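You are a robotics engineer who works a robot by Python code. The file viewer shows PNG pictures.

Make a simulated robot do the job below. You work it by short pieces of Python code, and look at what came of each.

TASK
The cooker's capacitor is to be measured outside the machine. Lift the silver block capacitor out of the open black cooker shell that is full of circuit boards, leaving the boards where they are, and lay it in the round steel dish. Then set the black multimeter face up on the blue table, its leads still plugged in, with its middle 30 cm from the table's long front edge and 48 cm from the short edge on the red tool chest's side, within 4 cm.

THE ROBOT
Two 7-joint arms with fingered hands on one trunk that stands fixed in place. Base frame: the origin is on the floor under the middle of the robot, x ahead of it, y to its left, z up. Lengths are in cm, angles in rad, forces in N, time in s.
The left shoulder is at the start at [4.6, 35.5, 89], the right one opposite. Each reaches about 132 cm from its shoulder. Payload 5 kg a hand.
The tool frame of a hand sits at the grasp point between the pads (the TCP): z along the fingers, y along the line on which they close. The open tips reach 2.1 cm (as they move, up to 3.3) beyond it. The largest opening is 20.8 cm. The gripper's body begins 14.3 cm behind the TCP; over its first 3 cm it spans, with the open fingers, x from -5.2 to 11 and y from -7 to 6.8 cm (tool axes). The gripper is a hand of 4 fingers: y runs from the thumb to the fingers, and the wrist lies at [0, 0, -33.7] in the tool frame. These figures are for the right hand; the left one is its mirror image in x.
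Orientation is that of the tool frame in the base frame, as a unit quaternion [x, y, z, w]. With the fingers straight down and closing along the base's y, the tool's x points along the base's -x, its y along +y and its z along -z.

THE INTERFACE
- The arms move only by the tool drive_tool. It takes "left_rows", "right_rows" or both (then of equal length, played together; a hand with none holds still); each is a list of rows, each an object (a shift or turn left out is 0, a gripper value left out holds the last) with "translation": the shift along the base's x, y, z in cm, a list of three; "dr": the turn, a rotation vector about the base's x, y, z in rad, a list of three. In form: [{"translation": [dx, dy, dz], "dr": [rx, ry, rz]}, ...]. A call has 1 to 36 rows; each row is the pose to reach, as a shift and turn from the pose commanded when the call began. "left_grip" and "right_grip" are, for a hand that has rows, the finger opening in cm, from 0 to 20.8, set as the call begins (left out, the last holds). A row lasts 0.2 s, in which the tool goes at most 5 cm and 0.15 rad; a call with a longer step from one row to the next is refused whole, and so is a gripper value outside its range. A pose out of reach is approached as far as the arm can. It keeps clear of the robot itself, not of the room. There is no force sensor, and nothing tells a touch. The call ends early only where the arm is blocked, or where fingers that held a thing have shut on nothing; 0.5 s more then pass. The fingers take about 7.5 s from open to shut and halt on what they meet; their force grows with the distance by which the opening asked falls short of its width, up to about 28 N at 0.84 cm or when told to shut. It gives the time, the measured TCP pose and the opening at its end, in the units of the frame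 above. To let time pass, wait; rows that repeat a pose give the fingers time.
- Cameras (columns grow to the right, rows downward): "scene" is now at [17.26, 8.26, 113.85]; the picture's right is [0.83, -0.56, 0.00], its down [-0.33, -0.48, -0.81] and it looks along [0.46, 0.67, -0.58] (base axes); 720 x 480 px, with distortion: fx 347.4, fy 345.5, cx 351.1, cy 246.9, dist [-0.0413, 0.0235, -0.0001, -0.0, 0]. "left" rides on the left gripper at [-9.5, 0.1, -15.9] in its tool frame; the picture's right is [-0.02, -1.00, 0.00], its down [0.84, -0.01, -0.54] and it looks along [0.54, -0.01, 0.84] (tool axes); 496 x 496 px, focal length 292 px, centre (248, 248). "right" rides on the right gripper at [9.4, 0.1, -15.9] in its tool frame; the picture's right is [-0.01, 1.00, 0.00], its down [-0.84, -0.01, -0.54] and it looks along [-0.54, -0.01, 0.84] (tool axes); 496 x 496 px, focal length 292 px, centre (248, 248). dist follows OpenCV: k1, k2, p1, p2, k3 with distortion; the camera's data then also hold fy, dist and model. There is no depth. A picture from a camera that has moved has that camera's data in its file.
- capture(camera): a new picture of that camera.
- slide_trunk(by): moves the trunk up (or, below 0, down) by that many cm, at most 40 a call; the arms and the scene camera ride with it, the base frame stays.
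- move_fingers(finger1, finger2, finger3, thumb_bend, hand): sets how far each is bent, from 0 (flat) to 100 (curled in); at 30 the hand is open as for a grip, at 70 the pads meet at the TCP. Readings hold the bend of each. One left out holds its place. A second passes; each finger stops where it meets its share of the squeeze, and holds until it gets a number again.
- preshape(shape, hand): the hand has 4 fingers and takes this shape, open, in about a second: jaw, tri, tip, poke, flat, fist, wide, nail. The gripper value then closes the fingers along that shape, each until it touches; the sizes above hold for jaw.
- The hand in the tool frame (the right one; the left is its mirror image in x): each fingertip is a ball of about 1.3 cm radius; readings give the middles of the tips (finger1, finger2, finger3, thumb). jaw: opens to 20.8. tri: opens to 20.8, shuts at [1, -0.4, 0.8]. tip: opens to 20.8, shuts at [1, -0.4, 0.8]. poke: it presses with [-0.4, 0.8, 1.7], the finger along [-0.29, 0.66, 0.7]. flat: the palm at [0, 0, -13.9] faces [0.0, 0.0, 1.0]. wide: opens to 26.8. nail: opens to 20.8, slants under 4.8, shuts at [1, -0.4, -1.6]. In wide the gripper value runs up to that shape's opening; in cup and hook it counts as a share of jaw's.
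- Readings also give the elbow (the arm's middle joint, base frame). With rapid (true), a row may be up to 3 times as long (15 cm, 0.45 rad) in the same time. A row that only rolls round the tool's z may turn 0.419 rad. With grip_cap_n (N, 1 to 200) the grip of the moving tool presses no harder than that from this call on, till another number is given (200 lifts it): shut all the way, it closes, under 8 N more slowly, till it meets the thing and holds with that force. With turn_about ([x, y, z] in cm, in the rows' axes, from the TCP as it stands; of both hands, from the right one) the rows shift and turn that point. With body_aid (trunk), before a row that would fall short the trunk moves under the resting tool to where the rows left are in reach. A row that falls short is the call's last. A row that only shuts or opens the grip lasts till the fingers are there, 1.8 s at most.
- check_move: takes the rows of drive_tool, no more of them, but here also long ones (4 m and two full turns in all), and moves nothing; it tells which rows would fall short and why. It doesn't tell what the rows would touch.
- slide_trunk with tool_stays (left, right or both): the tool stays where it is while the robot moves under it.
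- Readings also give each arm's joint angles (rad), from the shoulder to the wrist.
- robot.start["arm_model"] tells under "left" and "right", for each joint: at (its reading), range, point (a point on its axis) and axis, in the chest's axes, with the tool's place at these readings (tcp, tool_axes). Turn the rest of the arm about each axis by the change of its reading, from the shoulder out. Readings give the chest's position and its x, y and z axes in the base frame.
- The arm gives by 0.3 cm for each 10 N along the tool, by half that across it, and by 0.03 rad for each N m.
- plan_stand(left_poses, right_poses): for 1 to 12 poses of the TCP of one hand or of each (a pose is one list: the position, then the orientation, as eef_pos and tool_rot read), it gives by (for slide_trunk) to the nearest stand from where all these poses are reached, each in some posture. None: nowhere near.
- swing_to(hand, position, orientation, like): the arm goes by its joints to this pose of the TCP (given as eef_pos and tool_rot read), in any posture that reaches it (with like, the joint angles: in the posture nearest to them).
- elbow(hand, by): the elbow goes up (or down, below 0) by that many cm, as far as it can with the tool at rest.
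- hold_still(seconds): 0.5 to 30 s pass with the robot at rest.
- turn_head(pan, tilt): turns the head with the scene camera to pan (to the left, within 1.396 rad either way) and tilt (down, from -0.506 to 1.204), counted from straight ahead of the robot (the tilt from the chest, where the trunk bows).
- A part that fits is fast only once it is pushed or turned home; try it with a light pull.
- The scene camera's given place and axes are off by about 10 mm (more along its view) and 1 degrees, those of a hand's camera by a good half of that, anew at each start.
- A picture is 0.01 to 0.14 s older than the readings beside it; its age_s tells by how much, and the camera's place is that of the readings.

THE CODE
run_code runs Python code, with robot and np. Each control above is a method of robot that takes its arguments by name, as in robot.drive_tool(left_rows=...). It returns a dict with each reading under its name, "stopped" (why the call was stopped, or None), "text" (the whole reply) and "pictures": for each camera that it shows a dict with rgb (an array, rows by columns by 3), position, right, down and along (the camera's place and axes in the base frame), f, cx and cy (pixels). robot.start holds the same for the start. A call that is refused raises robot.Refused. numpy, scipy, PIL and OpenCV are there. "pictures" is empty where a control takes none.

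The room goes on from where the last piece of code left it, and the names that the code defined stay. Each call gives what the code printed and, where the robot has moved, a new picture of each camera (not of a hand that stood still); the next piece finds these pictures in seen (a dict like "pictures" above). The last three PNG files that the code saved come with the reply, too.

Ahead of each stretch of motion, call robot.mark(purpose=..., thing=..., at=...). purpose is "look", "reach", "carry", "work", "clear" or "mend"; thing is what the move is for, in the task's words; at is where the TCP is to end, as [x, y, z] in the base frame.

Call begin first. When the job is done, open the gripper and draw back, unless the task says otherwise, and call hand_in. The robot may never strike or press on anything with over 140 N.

Request:
begin()

```text
The code runs in /workdir/runs/start0.
time: 0.0
left_eef_pos: [36.26, 82.3, 95.09]
left_tool_rot: [-0.371, 0.929, 0.001, 0.001]
left_width: 20.81
left_shape: jaw
left_bend: [30.0, 30.0, 30.0, 30.0]
left_fingertips: [[-2.89, 11.76, 0.77], [2.96, 11.72, 0.79], [2.95, -11.68, 0.75], [-2.91, -11.74, 0.76]]
left_joint angles: [0.719, 2.157, -0.278, 1.735, -1.014, 1.866, -0.824]
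left_elbow: [-8.22, 78.82, 113.49]
right_eef_pos: [54.81, 15.72, 99.77]
right_tool_rot: [-0.372, 0.928, 0.0, 0.001]
right_width: 20.8
right_shape: jaw
right_bend: [30.0, 30.0, 30.0, 30.0]
right_fingertips: [[2.84, 11.63, 0.94], [-2.93, 11.64, 0.98], [-2.9, -11.58, 0.84], [2.96, -11.77, 0.81]]
right_joint angles: [2.211, -0.093, -1.299, 1.225, -1.112, 1.927, 2.285]
right_elbow: [47.4, -27.04, 115.53]
trunk travel left (down, up): [-26.9, 35.2]
chest position: [2.59, -0.01, 89.14]
chest axes: [[0.9946, 0.0, -0.1039], [0.0, 1.0, 0.0], [0.1039, 0.0, 0.9946]]
head pan, tilt: [0.972, 0.623]
at 0 s; pictures: scene, right, left
```

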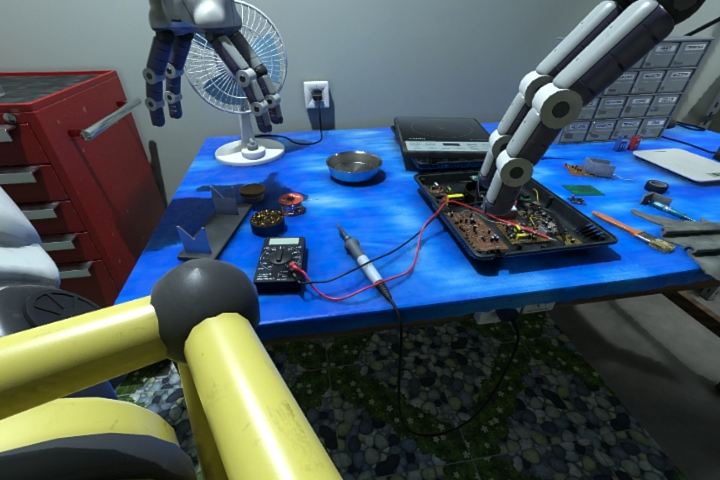

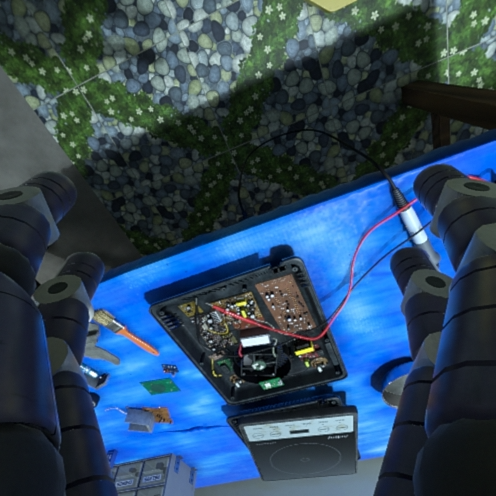

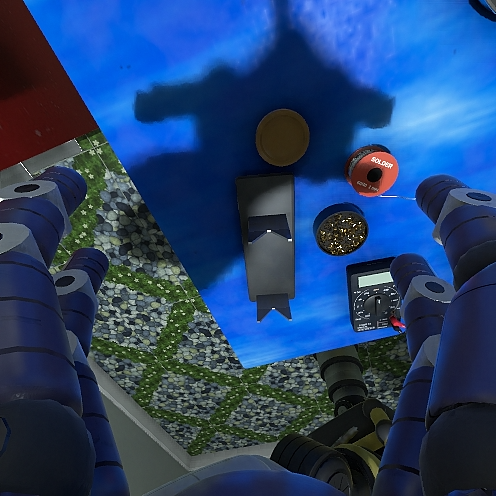

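```python
from PIL import Image
import cv2, pickle
S=robot.start
print(S.keys())
for k,p in S['pictures'].items():
    print(k,{a:(b if a!='rgb' else b.shape) for a,b in p.items()})
    Image.fromarray(p['rgb']).save(f's0_{k}.png')
print(S['arm_model'])
P0=S['pictures']
def crop(p,box,sc,name):
    im=Image.fromarray(p['rgb']).crop(box)
    im=im.resize((im.width*sc,im.height*sc),Image.BICUBIC); im.save(name)
crop(P0['scene'],(400,140,640,290),5,'a.png')
crop(P0['right'],(130,230,380,430),5,'b.png')
crop(P0['scene'],(220,160,460,330),5,'c.png')
```

```text
dict_keys(['stopped', 'text', 'time', 'left_eef_pos', 'left_tool_rot', 'left_width', 'left_shape', 'left_bend', 'left_fingertips', 'left_joint angles', 'left_elbow', 'right_eef_pos', 'right_tool_rot', 'right_width', 'right_shape', 'right_bend', 'right_fingertips', 'right_joint angles', 'right_elbow', 'trunk travel left (down, up)', 'chest position', 'chest axes', 'head pan, tilt', 'pictures', 'arm_model'])
scene {'position': array([ 17.26,   8.26, 113.85]), 'right': array([ 0.8265, -0.5629,  0.    ]), 'down': array([-0.3287, -0.4827, -0.8118]), 'along': array([ 0.4569,  0.6709, -0.584 ]), 'f': 347.4, 'cx': 351.1, 'cy': 246.9, 'fy': 345.5, 'dist': array([-0.0413,  0.0235, -0.0001, -0.    ,  0.    ]), 'model': 'radial', 'age_s': 0.049, 'rgb': (480, 720, 3)}
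right {'position': array([ 47.91,   9.3 , 115.66]), 'right': array([-6.804e-01,  7.328e-01, -5.000e-04]), 'down': array([0.6175, 0.5738, 0.5381]), 'along': array([ 0.3946,  0.3657, -0.8429]), 'f': 292.0, 'cx': 248.0, 'cy': 248.0, 'age_s': 0.047, 'rgb': (496, 496, 3)}
left {'position': array([ 42.82,  89.  , 111.03]), 'right': array([ 7.003e-01, -7.138e-01, -5.000e-04]), 'down': array([-0.6002, -0.5892,  0.541 ]), 'along': array([-0.3865, -0.3786, -0.841 ]), 'f': 292.0, 'cx': 248.0, 'cy': 248.0, 'age_s': 0.031, 'rgb': (496, 496, 3)}
{'left': {'at': [0.7189, 2.15653, -0.27733, 1.73433, -1.01421, 1.86488, -0.82345], 'range': [[-1.15192, 2.96706], [-0.40143, 2.56563], [-2.56563, 2.56563], [0.03491, 2.51327], [-2.86234, 2.86234], [-2.00713, 2.00713], [-3.00197, 3.00197]], 'point': [[2.0, 26.86, 0.0], [2.0, 35.53, 0.0], [-3.56, 48.27, 6.36], [-13.3, 78.56, 22.91], [-0.23, 81.91, 30.56], [29.25, 82.35, 42.96], [29.82, 82.35, 37.49]], 'axis': [[0.0, -1.0, 0.0], [0.7525, 0.0, 0.6585], [0.364, -0.8333, -0.416], [0.3219, 0.5316, -0.7834], [-0.9216, -0.0135, -0.3878], [-0.014, 0.9999, -0.0016], [-0.1039, 0.0002, 0.9946]], 'slides': [False, False, False, False, False, False, False], 'tcp': [32.75, 82.34, 9.43], 'tool_axes': [[-0.72, -0.6899, -0.0751], [-0.6862, 0.7239, -0.0718], [0.1039, -0.0002, -0.9946]]}, 'right': {'at': [2.21116, -0.09285, -1.29783, 1.22452, -1.1116, 1.92615, 2.28533], 'range': [[-1.15192, 2.96706], [-0.40143, 2.56563], [-2.56563, 2.56563], [0.03491, 2.51327], [-2.86234, 2.86234], [-2.00713, 2.00713], [-3.00197, 3.00197]], 'point': [[2.0, -26.86, 0.0], [2.0, -35.53, 0.0], [14.21, -34.11, 9.09], [41.83, -27.25, 30.92], [45.7, -14.08, 38.14], [47.37, 15.77, 49.5], [47.94, 15.77, 44.03]], 'axis': [[0.0, -1.0, 0.0], [0.5974, 0.0, -0.8019], [0.7985, 0.0926, 0.5948], [-0.5553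, -0.2684, 0.7872], [0.0522, 0.9334, 0.3551], [-0.9901, 0.0947, -0.1032], [0.1036, -0.0002, -0.9946]], 'slides': [False, False, False, False, False, False, False], 'tcp': [50.86, 15.77, 15.96], 'tool_axes': [[-0.7199, -0.69, -0.0749], [-0.6863, 0.7238, -0.0716], [0.1036, -0.0002, -0.9946]]}}
at 0 s; pictures: a.png, b.png, c.png
```

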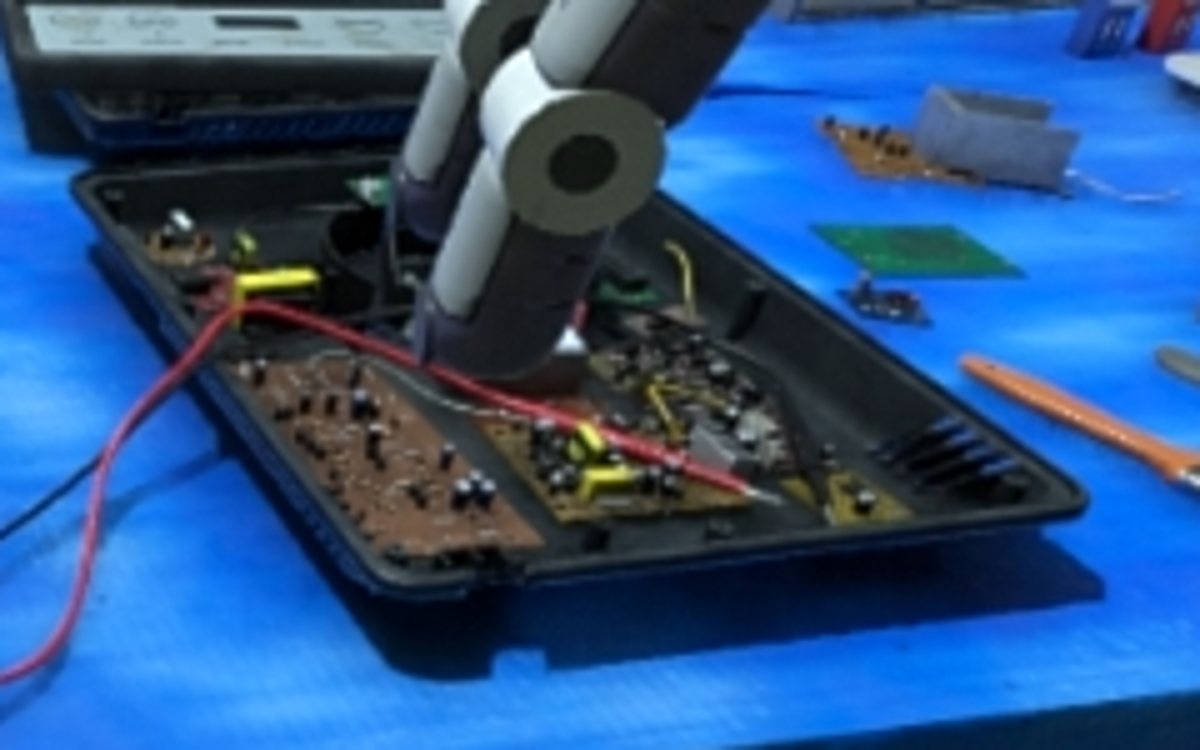

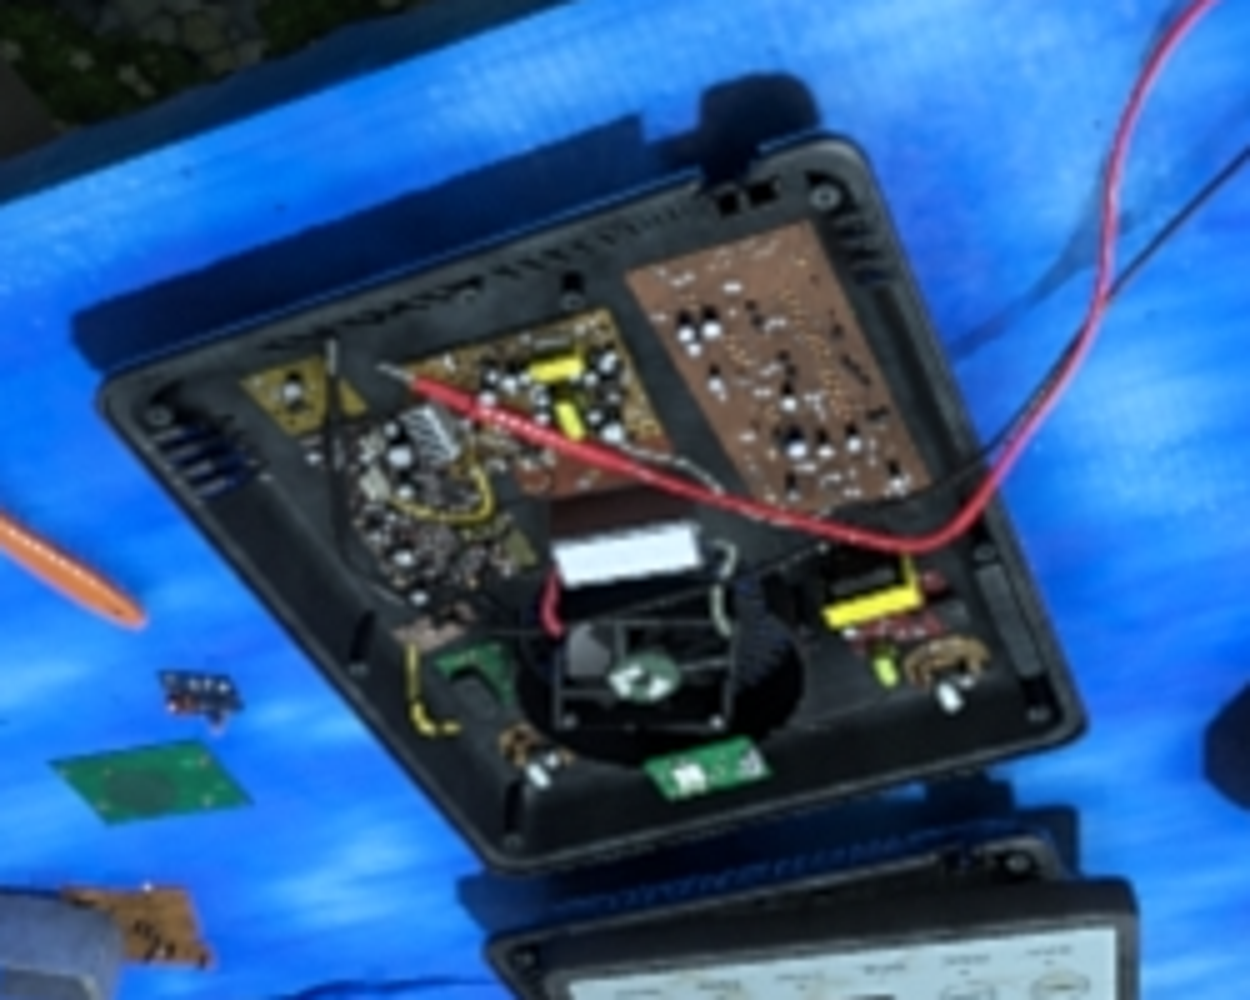

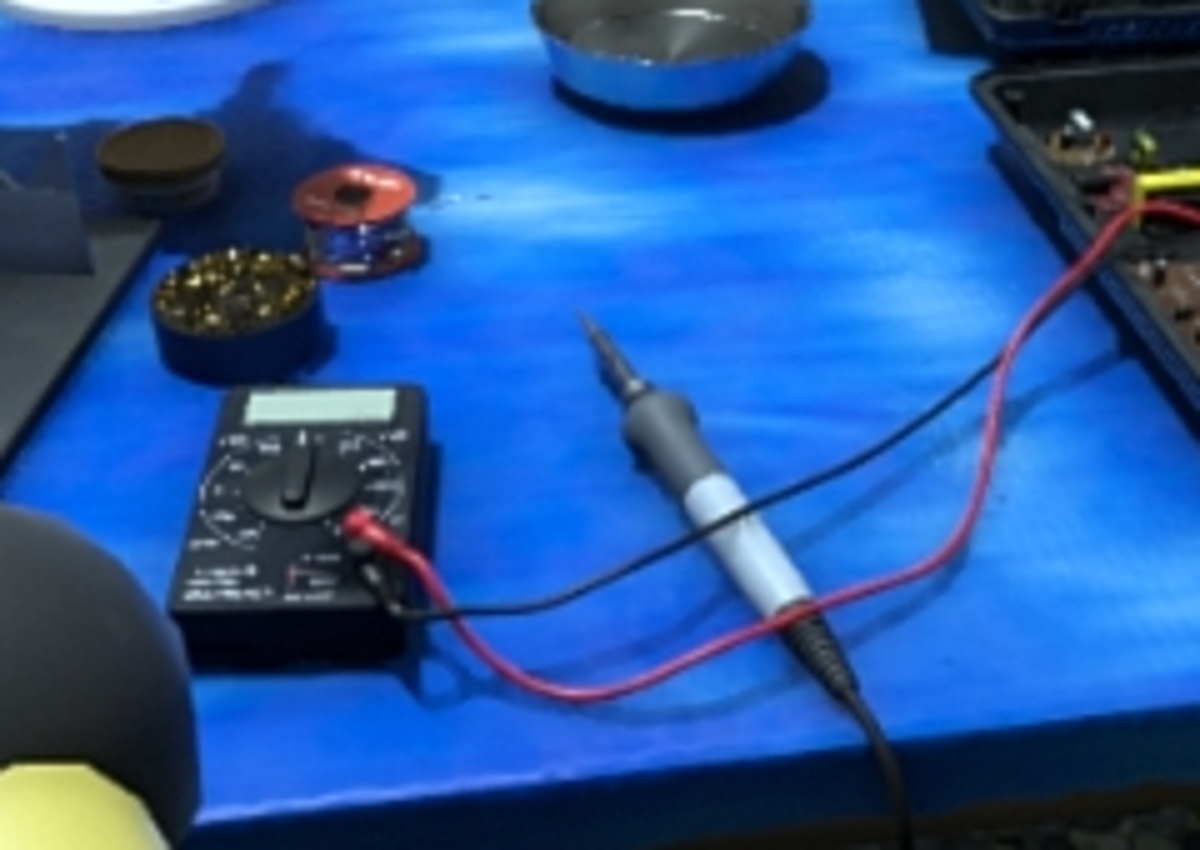

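```python
from scipy.spatial.transform import Rotation as Rot
np.set_printoptions(precision=2,suppress=True)
def ray(p,u,v):
    fx=p['f'];fy=p.get('fy',fx)
    if 'dist' in p:
        K=np.array([[fx,0,p['cx']],[0,fy,p['cy']],[0,0,1]])
        x,y=cv2.undistortPoints(np.array([[[u,v]]],float),K,np.array(p['dist'],float))[0,0]
    else: x=(u-p['cx'])/fx;y=(v-p['cy'])/fy
    d=x*np.array(p['right'])+y*np.array(p['down'])+np.array(p['along'])
    return np.array(p['position'],float),d/np.linalg.norm(d)
def onz(p,u,v,z):
    o,d=ray(p,u,v);return o+d*(z-o[2])/d[2]
def tri(*obs):
    A=np.zeros((3,3));b=np.zeros(3);R=[]
    for p,u,v in obs:
        o,d=ray(p,u,v);M=np.eye(3)-np.outer(d,d);A+=M;b+=M@o;R.append((o,M))
    X=np.linalg.solve(A,b)
    return X,[round(float(np.linalg.norm(M@(X-o))),2) for o,M in R]
def proj(p,X):
    d=np.array(X,float)-p['position']
    x=d@p['right'];y=d@p['down'];z=d@p['along'];x/=z;y/=z
    if 'dist' in p:
        k1,k2,p1,p2,k3=p['dist'];r=x*x+y*y;s=1+k1*r+k2*r*r+k3*r**3
        x,y=x*s+2*p1*x*y+p2*(r+2*x*x),y*s+p1*(r+2*y*y)+2*p2*x*y
    return np.array([p['cx']+p['f']*x,p['cy']+p.get('fy',p['f'])*y])
from PIL import ImageDraw
def crop(p,box,sc,name,gamma=1.0,pts=None,grid=True):
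    a=(255*(p['rgb']/255.)**gamma).astype(np.uint8)
    im=Image.fromarray(a).crop(box)
    im=im.resize((im.width*sc,im.height*sc),Image.BICUBIC)
    d=ImageDraw.Draw(im)
    if grid:
        st=10 if sc>=5 else 20
        for u in range(-(-box[0]//st)*st,box[2],st):
            x=(u-box[0]+.5)*sc; d.line([(x,0),(x,8)],fill='yellow'); d.text((x-8,10),str(u),fill='yellow')
        for v in range(-(-box[1]//st)*st,box[3],st):
            y=(v-box[1]+.5)*sc; d.line([(0,y),(8,y)],fill='yellow'); d.text((10,y-5),str(v),fill='yellow')
    for X in (pts if pts is not None else []):
        u,v=proj(p,X); x=(u-box[0]+.5)*sc;y=(v-box[1]+.5)*sc
        d.ellipse([x-3,y-3,x+3,y+3],outline='lime')
    im.save(name)
crop(P0['left'],(220,90,440,390),4,'a.png',0.7)
crop(P0['scene'],(100,120,400,350),4,'b.png',0.7)
crop(P0['right'],(330,120,496,300),6,'c.png',0.7)
```

```text
at 0 s; pictures: a.png, b.png, c.png
```

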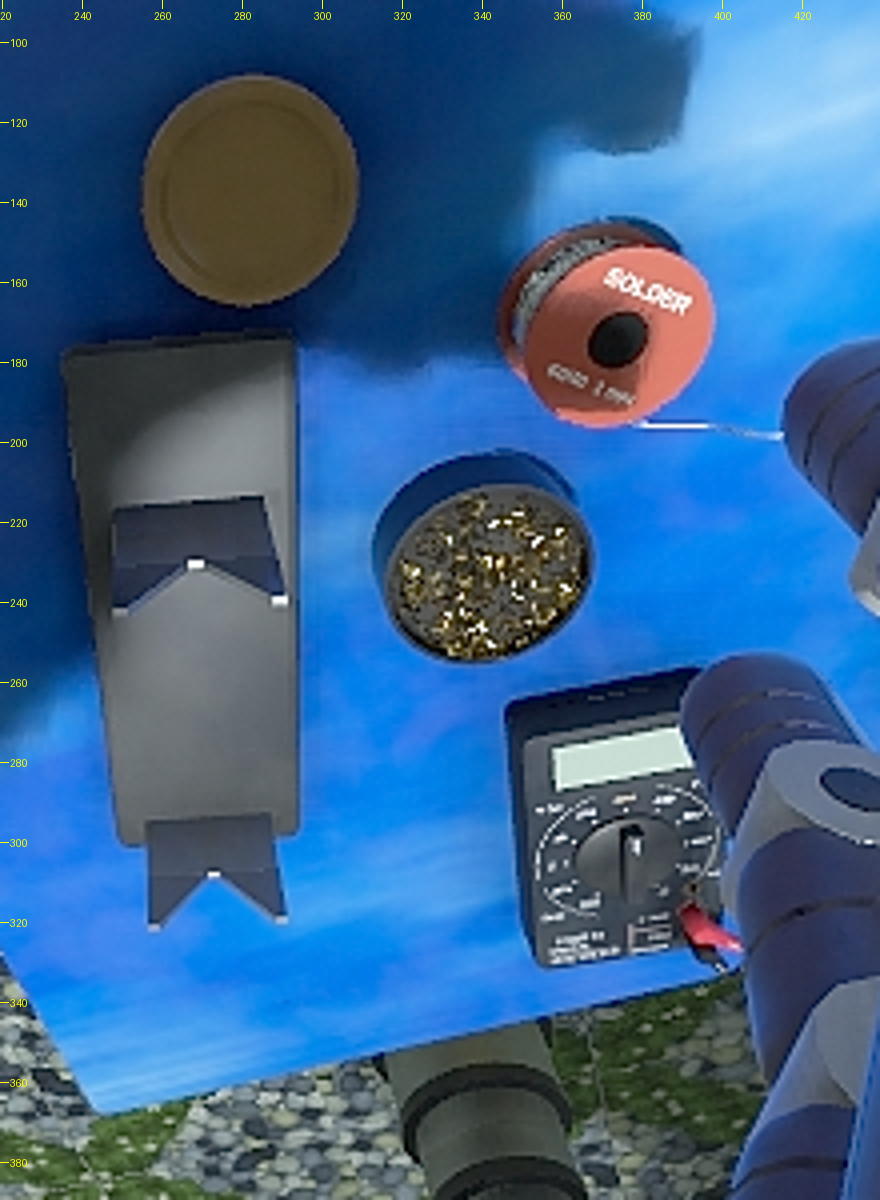

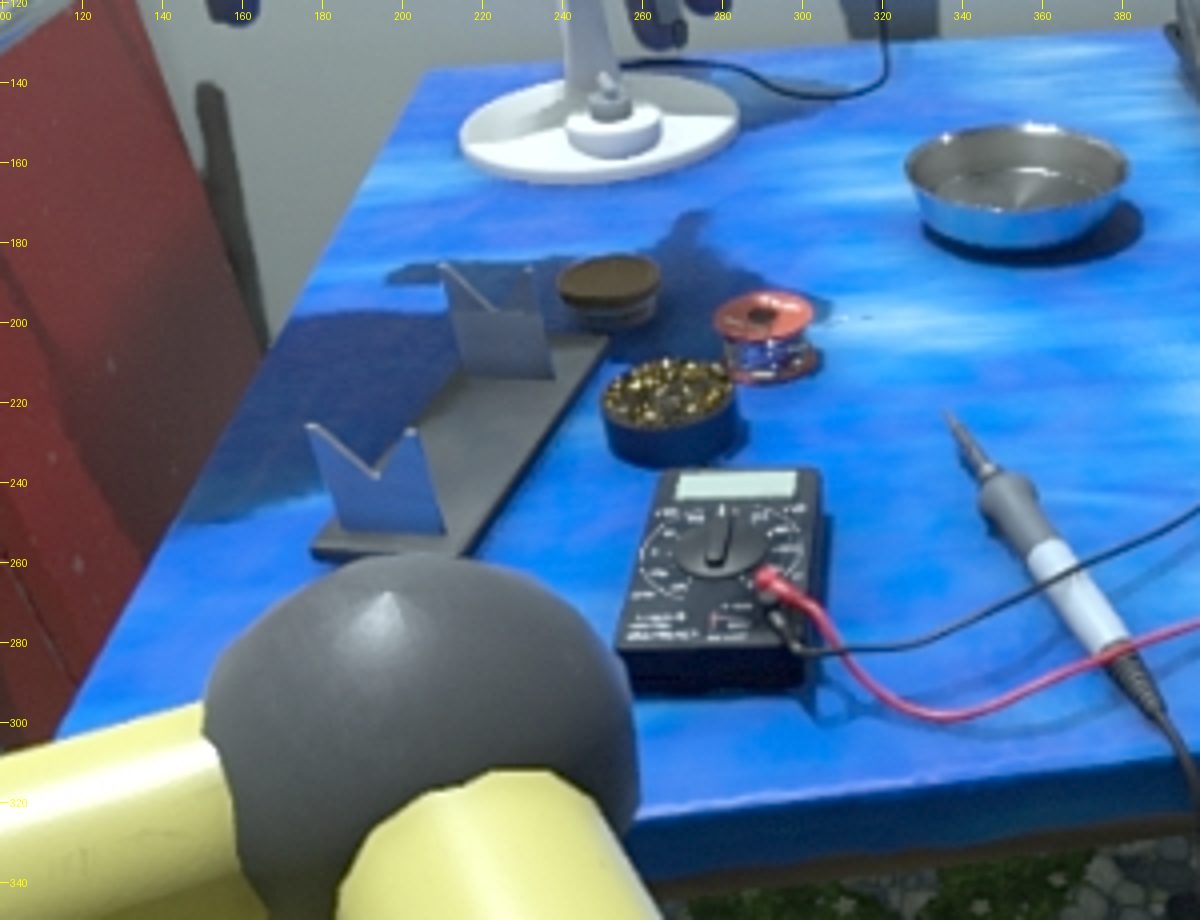

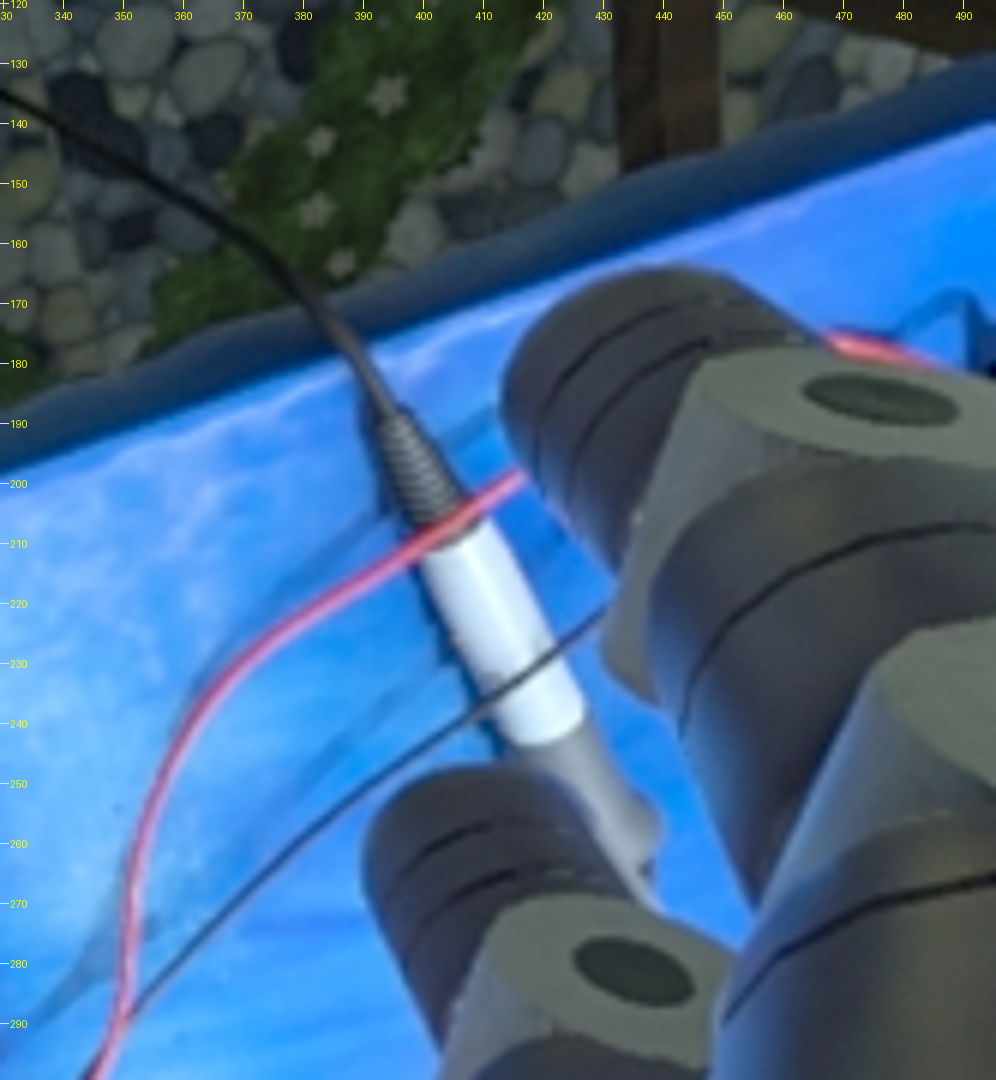

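```python
sc,L,R=P0['scene'],P0['left'],P0['right']
def c(box,s,x,y): return (box[0]+x/s-.5, box[1]+y/s-.5)
bl=(220,90);bs=(100,120)
pairs={'solder hole':((619,339),(762,315)),
'stand corner far right':((295,340),(608,338)),
'V front left':((154,927),(311,426)),'V front right':((282,919),(411,430)),'V front mid':((213,874),(376,475)),
'V back left':((120,610),(444,265)),'V back right':((280,600),(529,268)),
'plate base back right':((263,496),(553,378)),
'lcd TL':((552,748),(681,473)),'lcd BL':((555,790),(675,499)),
'mm BL':((538,966),(616,648)),'lid':((250,190),(610,277)),'red plug':((690,915),(765,577))}
for k,(a,b) in pairs.items():
    print(k,*tri((L,*c(bl,4,*a)),(sc,*c(bs,4,*b))))
bs2=(400,140);br=(130,230)
pairs={'green pcb a':((810,227),(253,803)),'green b':((1027,276),(50,762)),'green c':((872,274),(200,740)),'green d':((950,226),(107,824)),
'brown a':((543,545),(625,272)),'brown b':((385,555),(810,220)),'probe tip':((780,502),(378,366)),'orange':((962,360),(145,622)),
'shell FL':((400,590),(850,140)),'shell FR':((1085,505),(100,390)),'shell BL':((72,180),(1085,735)),'yellow':((318,272),(826,615))}
for k,(a,b) in pairs.items():
    print(k,*tri((sc,*c(bs2,5,*a)),(R,*c(br,5,*b))))
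```

```text
solder hole [44.64 71.31 78.57] [0.46, 0.46]
stand corner far right [37.84 77.11 76.53] [0.52, 0.52]
V front left [21.19 66.35 82.05] [0.47, 0.47]
V front right [24.7  63.53 82.13] [0.46, 0.46]
V front mid [22.95 64.93 79.66] [0.46, 0.46]
V back left [30.16 76.94 83.07] [0.48, 0.48]
V back right [33.6  74.05 83.17] [0.47, 0.47]
plate base back right [33.7  74.   76.77] [0.57, 0.57]
lcd TL [34.85 59.84 78.22] [0.4, 0.4]
lcd BL [33.81 58.09 78.2 ] [0.4, 0.4]
mm BL [27.89 50.29 77.92] [0.35, 0.35]
lid [39.91 81.62 77.91] [0.5, 0.5]
red plug [34.17 49.85 79.01] [0.31, 0.31]
green pcb a [109.93  44.74  73.87] [1.03, 1.03]
green b [112.92  35.2   74.32] [1.02, 1.02]
green c [107.34  39.91  73.88] [1.12, 1.12]
green d [116.18  40.42  73.99] [1.12, 1.12]
brown a [72.03 34.38 74.76] [1.09, 1.09]
brown b [65.53 36.94 75.49] [0.97, 0.97]
probe tip [80.93 30.2  75.74] [1.12, 1.12]
orange [100.4   32.47  74.82] [1.02, 1.02]
shell FL [61.47 33.75 77.81] [0.77, 0.77]
shell FR [86.42 22.43 78.11] [1.03, 1.03]
shell BL [76.18 66.03 76.95] [0.85, 0.85]
yellow [78.46 51.79 76.99] [1.09, 1.09]
at 0 s; pictures: none, as the robot has not moved
```

```python
Z=75
print('left cam: corner',onz(L,244,368,Z),'short',onz(L,23,0,Z),onz(L,97,125,Z),'front',onz(L,400,334,Z))
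print('scene: back-left',onz(sc,206,136.5,Z),'short',onz(sc,114,303,Z),'front',onz(sc,260,323,Z),onz(sc,399,307,Z),onz(sc,690,268,Z))
print('right: front',onz(R,330,198.5,Z),onz(R,495,140,Z),onz(R,100,282,Z))
def projv(p,X):
    d=X-p['position']
    x=d@p['right'];y=d@p['down'];z=d@p['along'];bad=z<1;z=np.where(bad,1,z);x=x/z;y=y/z
    if 'dist' in p:
        k1,k2,p1,p2,k3=p['dist'];r=x*x+y*y;s=1+k1*r+k2*r*r+k3*r**3
        x,y=x*s+2*p1*x*y+p2*(r+2*x*x),y*s+p1*(r+2*y*y)+2*p2*x*y
    u=p['cx']+p['f']*x;v=p['cy']+p.get('fy',p['f'])*y
    return np.where(bad,-1,u),np.where(bad,-1,v)
def top(p,z,xr,yr,s,name,gamma=.8,O=np.zeros(2),ex=np.array([1.,0]),st=10):
    ey=np.array([-ex[1],ex[0]])
    xs=np.arange(xr[0],xr[1],1/s);ys=np.arange(yr[1],yr[0],-1/s)
    A,B=np.meshgrid(xs,ys)
    X=np.stack([O[0]+A*ex[0]+B*ey[0],O[1]+A*ex[1]+B*ey[1],np.full_like(A,z)],-1)
    u,v=projv(p,X)
    a=(255*(p['rgb']/255.)**gamma).astype(np.uint8)
    im=Image.fromarray(cv2.remap(a,u.astype(np.float32),v.astype(np.float32),cv2.INTER_CUBIC))
    d=ImageDraw.Draw(im)
    for x in range(int(np.ceil(xr[0]/st)*st),int(xr[1])+1,st):
        d.text(((x-xr[0])*s+2,2),str(x),fill='yellow')
        for y in range(int(np.ceil(yr[0]/st)*st),int(yr[1])+1,st):
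            px,py=(x-xr[0])*s,(yr[1]-y)*s
            d.line([(px-3,py),(px+3,py)],fill='yellow');d.line([(px,py-3),(px,py+3)],fill='yellow')
            d.text((2,py),str(y),fill='yellow')
    im.save(name);return im
top(sc,75,(0,130),(10,130),8,'a.png');top(R,75,(0,130),(10,130),8,'b.png');top(L,75,(0,130),(10,130),8,'c.png')
```

```text
left cam: corner [ 5.39 53.42 75.  ] short [ 31.28 107.62  75.  ] [26.1  97.05 75.  ] front [32.32 40.2  75.  ]
scene: back-left [ 43.12 136.61  75.  ] short [ 8.06 61.37 75.  ] front [25.73 44.5  75.  ] [44.77 35.52 75.  ] [94.24 13.26 75.  ]
right: front [52.21 29.94 75.  ] [31.94 39.47 75.  ] [90.21 12.48 75.  ]
at 0 s; pictures: a.png, b.png, c.png
```

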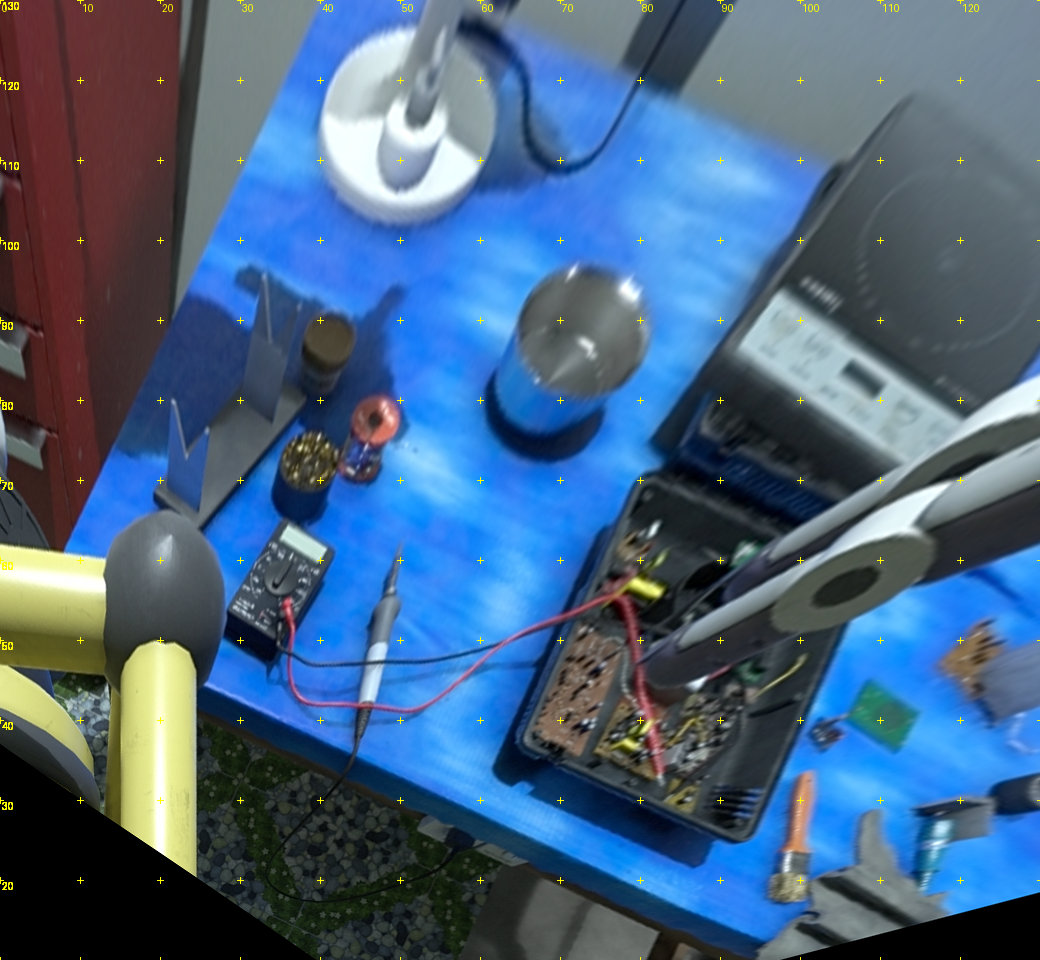

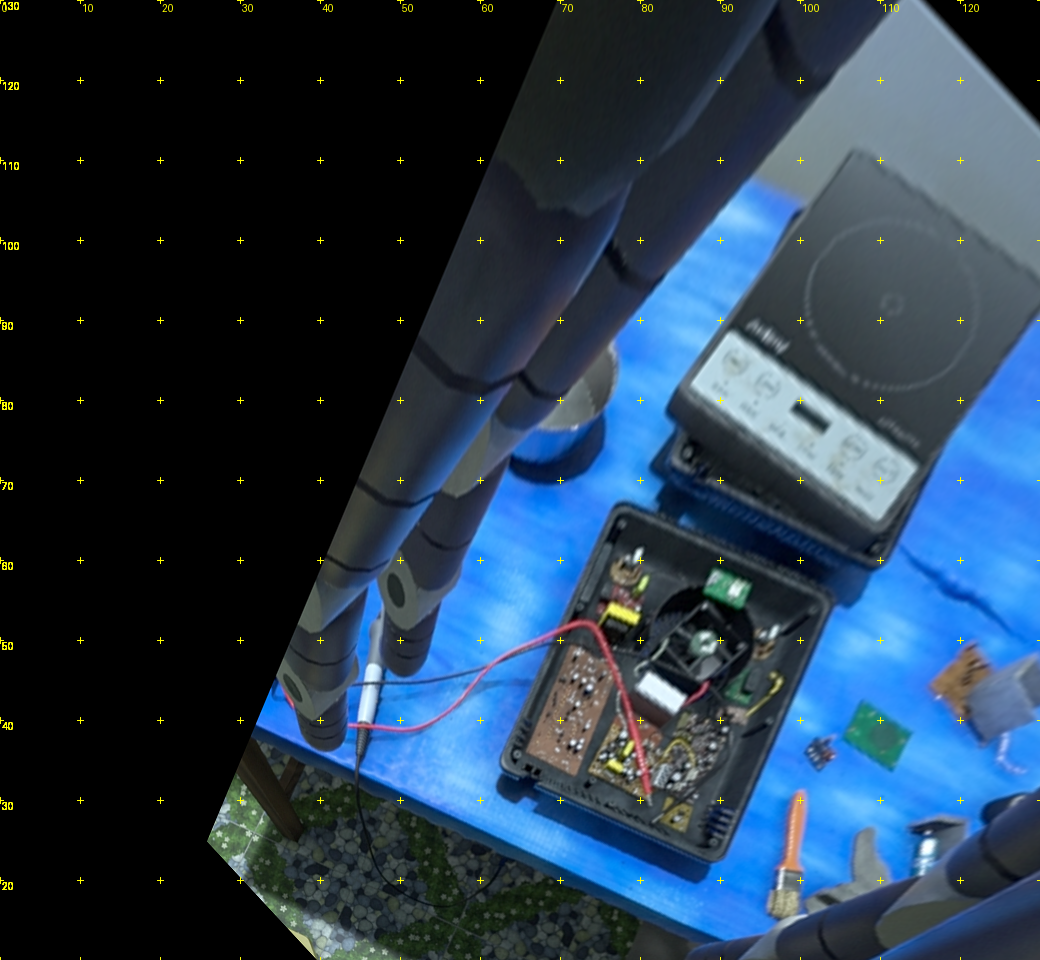

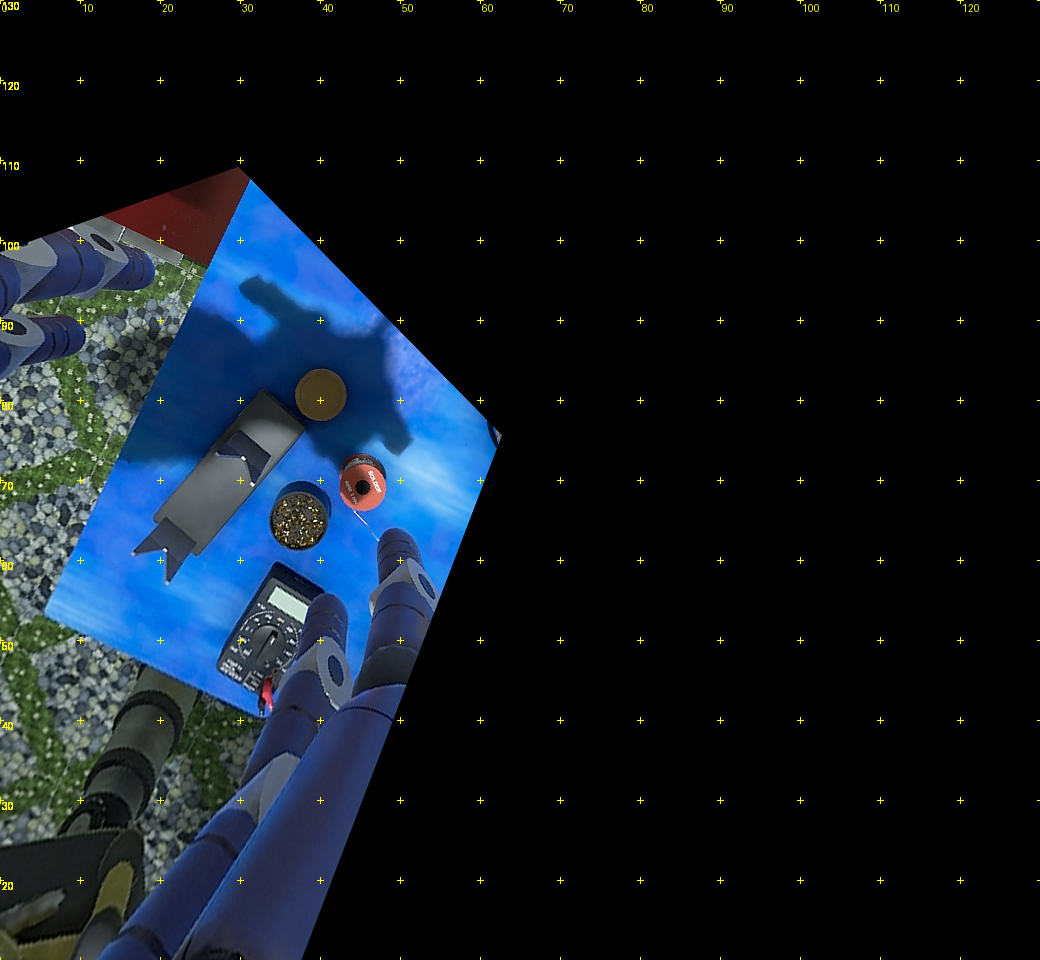

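```python
crop(R,(215,305,305,385),13,'a.png',0.6)
crop(sc,(470,175,560,245),13,'b.png',0.6)
print(tri((sc,*c(bs2,5,583,348)),(R,*c(br,5,553,548))))
for z in (78,79,80):
    print(z,[onz(R,*c(br,5,*q),z) for q in [(553,548),(693,521),(703,563),(563,588)]])
print([onz(R,*c(br,5,*q),75.7) for q in [(550,503),(680,478)]])
def Rdown(yang):
    a=np.radians(yang);y=np.array([np.cos(a),np.sin(a),0]);z=np.array([0,0,-1.]);x=np.cross(y,z)
    return Rot.from_matrix(np.c_[x,y,z])
cur=np.array(S['left_eef_pos']);Rc=Rot.from_quat(S['left_tool_rot'])
for ya in (53,233):
    dr=(Rdown(ya)*Rc.inv()).as_rotvec()
    rows=[{'translation':list(np.array(p)-cur),'dr':list(dr)} for p in [(79,40,92),(79,40,78),(79,40,90),(68,82,90),(68,82,78)]]
    print(ya,dr,robot.check_move(left_rows=rows)['text'])
print(robot.plan_stand(left_poses=[[33.5,53.5,77.5]+list(Rdown(147).as_quat()),[61.5,60,77.5]+list(Rdown(147).as_quat())])['text'])
```

```text
(array([83.34, 41.04, 76.6 ]), [1.1, 1.1])
78 [array([81.7 , 38.58, 78.  ]), array([76.99, 41.44, 78.  ]), array([78.4 , 43.39, 78.  ]), array([83.15, 40.42, 78.  ])]
79 [array([80.8 , 37.81, 79.  ]), array([76.22, 40.58, 79.  ]), array([77.59, 42.49, 79.  ]), array([82.22, 39.6 , 79.  ])]
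80 [array([79.91, 37.03, 80.  ]), array([75.45, 39.73, 80.  ]), array([76.78, 41.58, 80.  ]), array([81.28, 38.77, 80.  ])]
[array([81.89, 38.52, 75.7 ]), array([77.38, 41.29, 75.7 ])]
53 [-0.    0.   -1.41] every row is in reach
left fingertips at the last pose, as now bent (base frame): [[77.3, 89.7, 77.2], [72.6, 93.1, 77.2], [58.6, 74.4, 77.3], [63.2, 70.9, 77.3]]
233 [-0.   -0.    1.74] every row is in reach
left fingertips at the last pose, as now bent (base frame): [[58.6, 74.4, 77.2], [63.2, 70.9, 77.2], [77.3, 89.7, 77.3], [72.6, 93.1, 77.3]]
by: 0.0
at 0 s; pictures: scene, a.png, b.png
```

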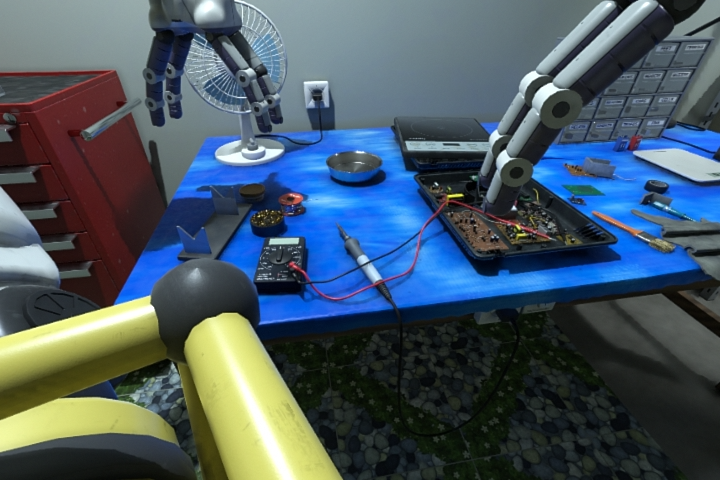

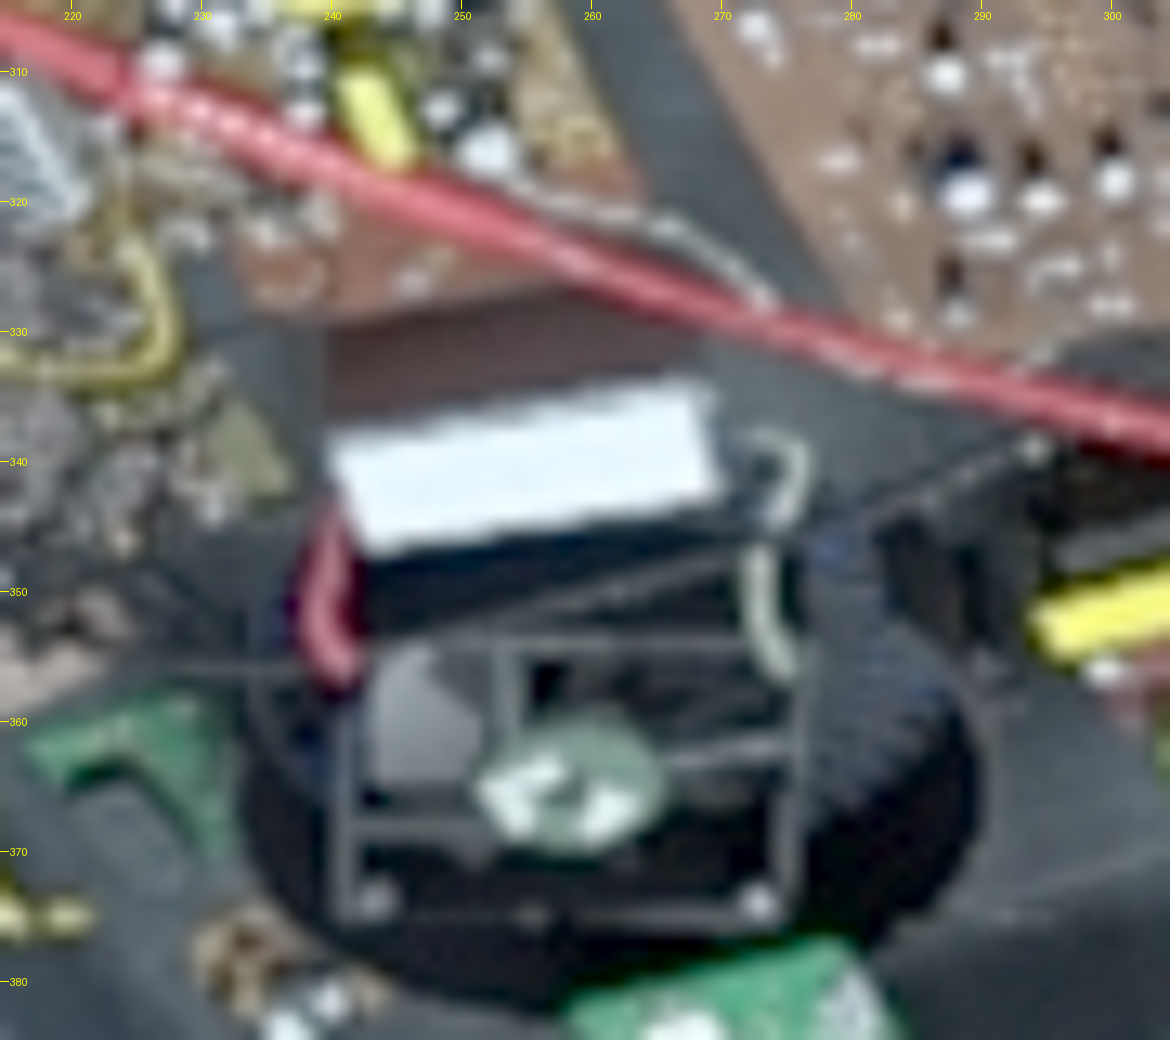

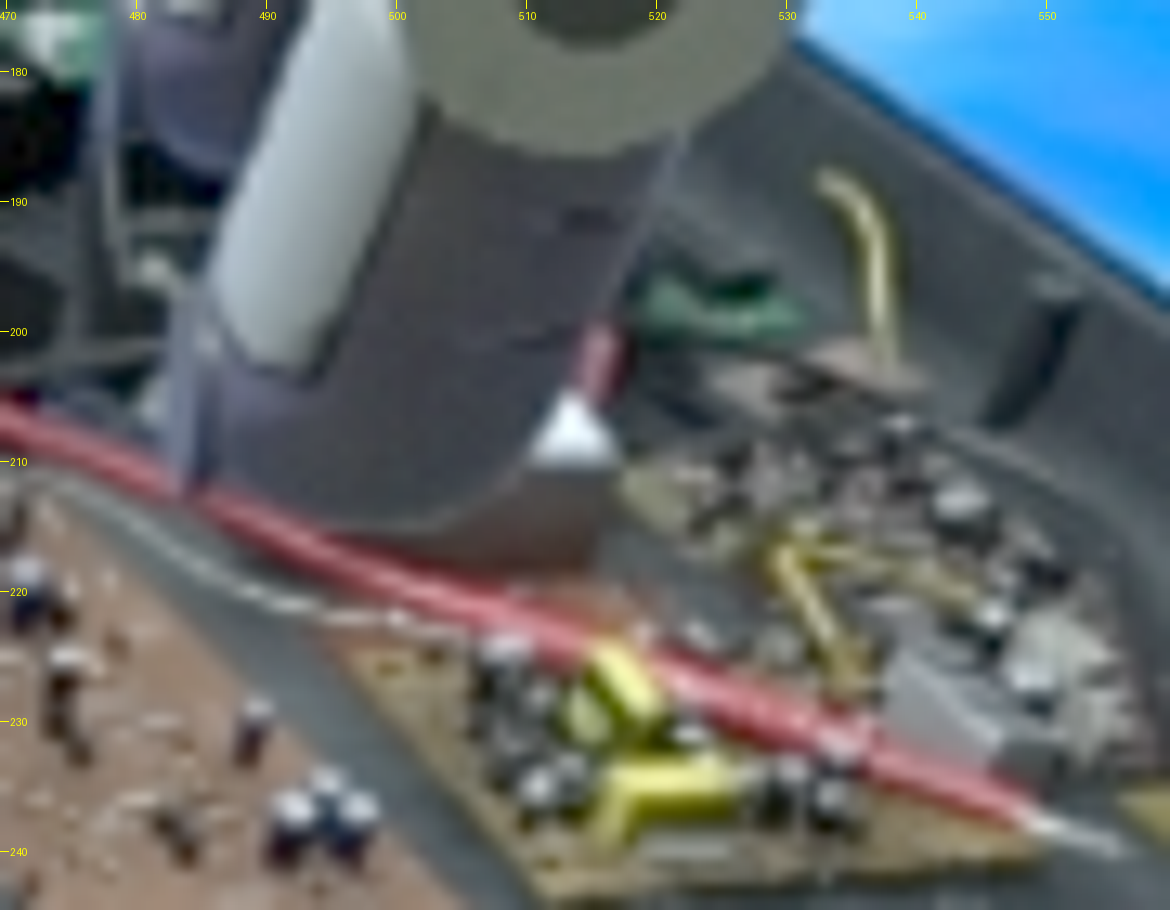

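```python
robot.mark(purpose='reach',thing='silver block capacitor',at=[80,41,88])
r=robot.preshape(shape='tip',hand='left');print(r['text'])
st=r
```

```text
time: 0.9
left_eef_pos: [36.27, 82.3, 95.09]
left_tool_rot: [-0.371, 0.929, 0.001, 0.001]
left_width: 20.81
left_shape: tip
left_bend: [30.0, 30.0, 30.0, 30.0]
left_fingertips: [[-2.89, 11.76, 0.77], [2.96, 11.72, 0.79], [2.95, -11.68, 0.75], [-2.91, -11.74, 0.76]]
left_joint angles: [0.719, 2.157, -0.278, 1.735, -1.014, 1.866, -0.824]
left_elbow: [-8.22, 78.82, 113.49]
right_eef_pos: [54.81, 15.71, 99.77]
right_tool_rot: [-0.372, 0.928, 0.0, 0.001]
right_width: 20.8
right_shape: jaw
right_bend: [30.0, 30.0, 30.0, 30.0]
right_fingertips: [[2.84, 11.63, 0.94], [-2.93, 11.64, 0.98], [-2.9, -11.58, 0.84], [2.96, -11.77, 0.81]]
right_joint angles: [2.211, -0.093, -1.299, 1.225, -1.112, 1.927, 2.285]
right_elbow: [47.4, -27.04, 115.53]
trunk travel left (down, up): [-26.9, 35.2]
chest position: [2.59, -0.01, 89.14]
chest axes: [[0.9946, 0.0, -0.104], [0.0, 1.0, 0.0], [0.104, 0.0, 0.9946]]
head pan, tilt: [0.972, 0.623]
at 1 s; pictures: scene
```

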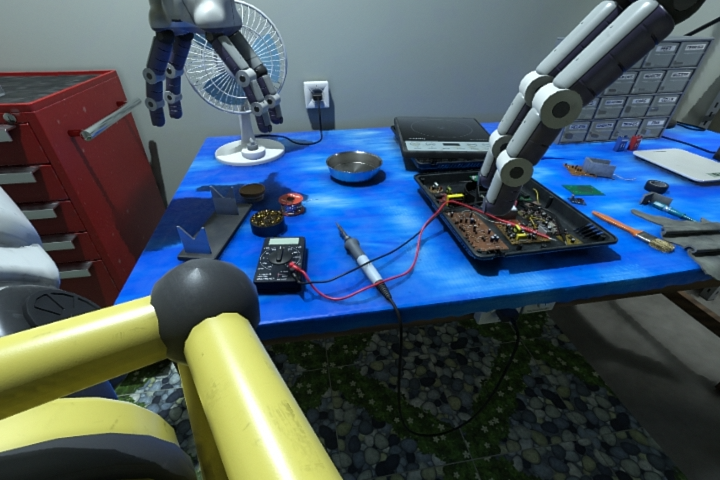

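```python
def pose(s=None):
    s=s or st
    return np.array(s['left_eef_pos'],float),Rot.from_quat(s['left_tool_rot'])
cmdp,cmdR=pose()
def ease(n):
    t=np.arange(1,n+1)/n
    return 0.5*t+0.5*(3*t*t-2*t**3)
def mkrows(pts,Rg=None,v=3.5,w=0.11,n=None):
    # smooth path through pts (polyline, corners rounded) from commanded pose
    P=np.array([cmdp]+[np.array(p,float) for p in pts])
    for _ in range(4):
        if len(P)>2:
            Q=[P[0]]
            for a,b in zip(P[:-1],P[1:]): Q+= [.75*a+.25*b,.25*a+.75*b]
            Q.append(P[-1]);P=np.array(Q)
    s=np.r_[0,np.cumsum(np.linalg.norm(np.diff(P,axis=0),axis=1))]
    dr=np.zeros(3) if Rg is None else (Rg*cmdR.inv()).as_rotvec()
    n=n or int(max(2,np.ceil(s[-1]/v),np.ceil(np.linalg.norm(dr)/w)))
    return [{'translation':[float(np.interp(e*s[-1],s,P[:,i])-cmdp[i]) for i in range(3)],'dr':[float(x) for x in e*dr]} for e in ease(n)]
def show(r):
    print('t',r['time'],'stopped',r['stopped'])
    for k in ('left_eef_pos','left_tool_rot','left_width','left_bend','left_fingertips','left_joint angles','left_elbow','chest position'): print(' ',k,r.get(k))
def drive(rows,**kw):
    global st,cmdp,cmdR
    r=robot.drive_tool(left_rows=rows,**kw);st=r
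    p=cmdp+np.array(rows[-1].get('translation',[0,0,0]));Rn=Rot.from_rotvec(rows[-1].get('dr',[0,0,0]))*cmdR
    if r['stopped'] or np.linalg.norm(p-pose()[0])>1: print(r['text']);cmdp,cmdR=pose()
    else: cmdp,cmdR=p,Rn;show(r)
    return r
def tips(s=None):
    s=s or st;p,Rm=pose(s);return p+Rm.apply(np.array(s['left_fingertips']))
rows=mkrows([(66,54,95),(79.5,41.5,88)],Rdown(58))
print(len(rows),robot.check_move(left_rows=rows)['text'])
r=drive(rows,left_grip=5.0);print(tips())
```

```text
18 every row is in reach
left fingertips at the last pose, as now bent (base frame): [[88.1, 49.9, 87.2], [83.1, 53.0, 87.2], [70.8, 33.1, 87.3], [75.7, 30.1, 87.3]]
t 5.1 stopped None
  left_eef_pos [79.35, 41.5, 88.1]
  left_tool_rot [0.274, 0.962, -0.001, -0.002]
  left_width 5.07
  left_bend [61.0, 61.0, 61.0, 60.0]
  left_fingertips [[-2.9, 3.66, 0.82], [2.88, 3.7, 0.79], [3.0, -3.72, 0.83], [-2.88, -3.84, 0.85]]
  left_joint angles [-0.719, 2.52, 0.977, 1.319, -0.977, 1.635, -1.593]
  left_elbow [37.52, 62.64, 117.09]
  chest position [2.59, -0.01, 89.17]
[[83.74 43.08 87.26]
 [78.85 46.16 87.31]
 [74.84 39.92 87.29]
 [79.77 36.72 87.25]]
at 5 s; pictures: scene, left
```

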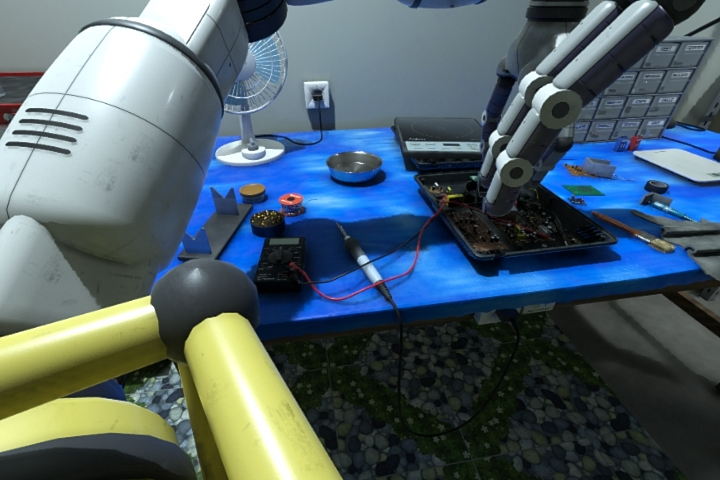

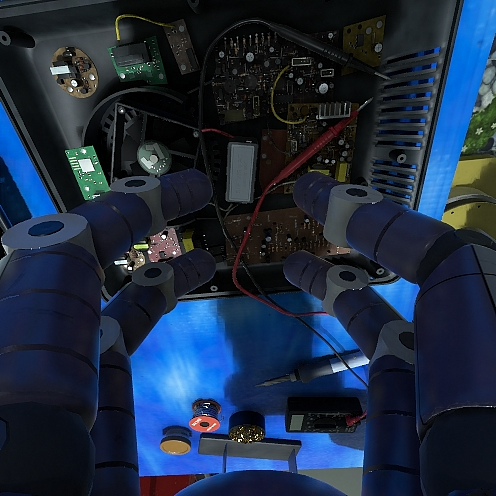

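```python
def cap(name,n=6):
    ps=[robot.capture(camera=name)['pictures'][name] for _ in range(n)]
    p=dict(ps[-1]);p['rgb']=np.mean([q['rgb'].astype(float) for q in ps],0);return p
L1=cap('left');R1=cap('right');S1=cap('scene',2)
print({k:v for k,v in L1.items() if k!='rgb'})
crop(L1,(150,70,380,280),5,'a.png',0.5)
crop(R1,(150,250,350,450),5,'b.png',0.5)
crop(L1,(0,0,496,496),2,'c.png',0.6)
```

```text
{'position': array([ 87.61,  36.66, 103.86]), 'right': array([-0.52, -0.86,  0.  ]), 'down': array([-0.72,  0.43,  0.54]), 'along': array([-0.47,  0.28, -0.84]), 'f': 292.0, 'cx': 248.0, 'cy': 248.0, 'age_s': 0.047}
at 5 s; pictures: a.png, b.png, c.png
```

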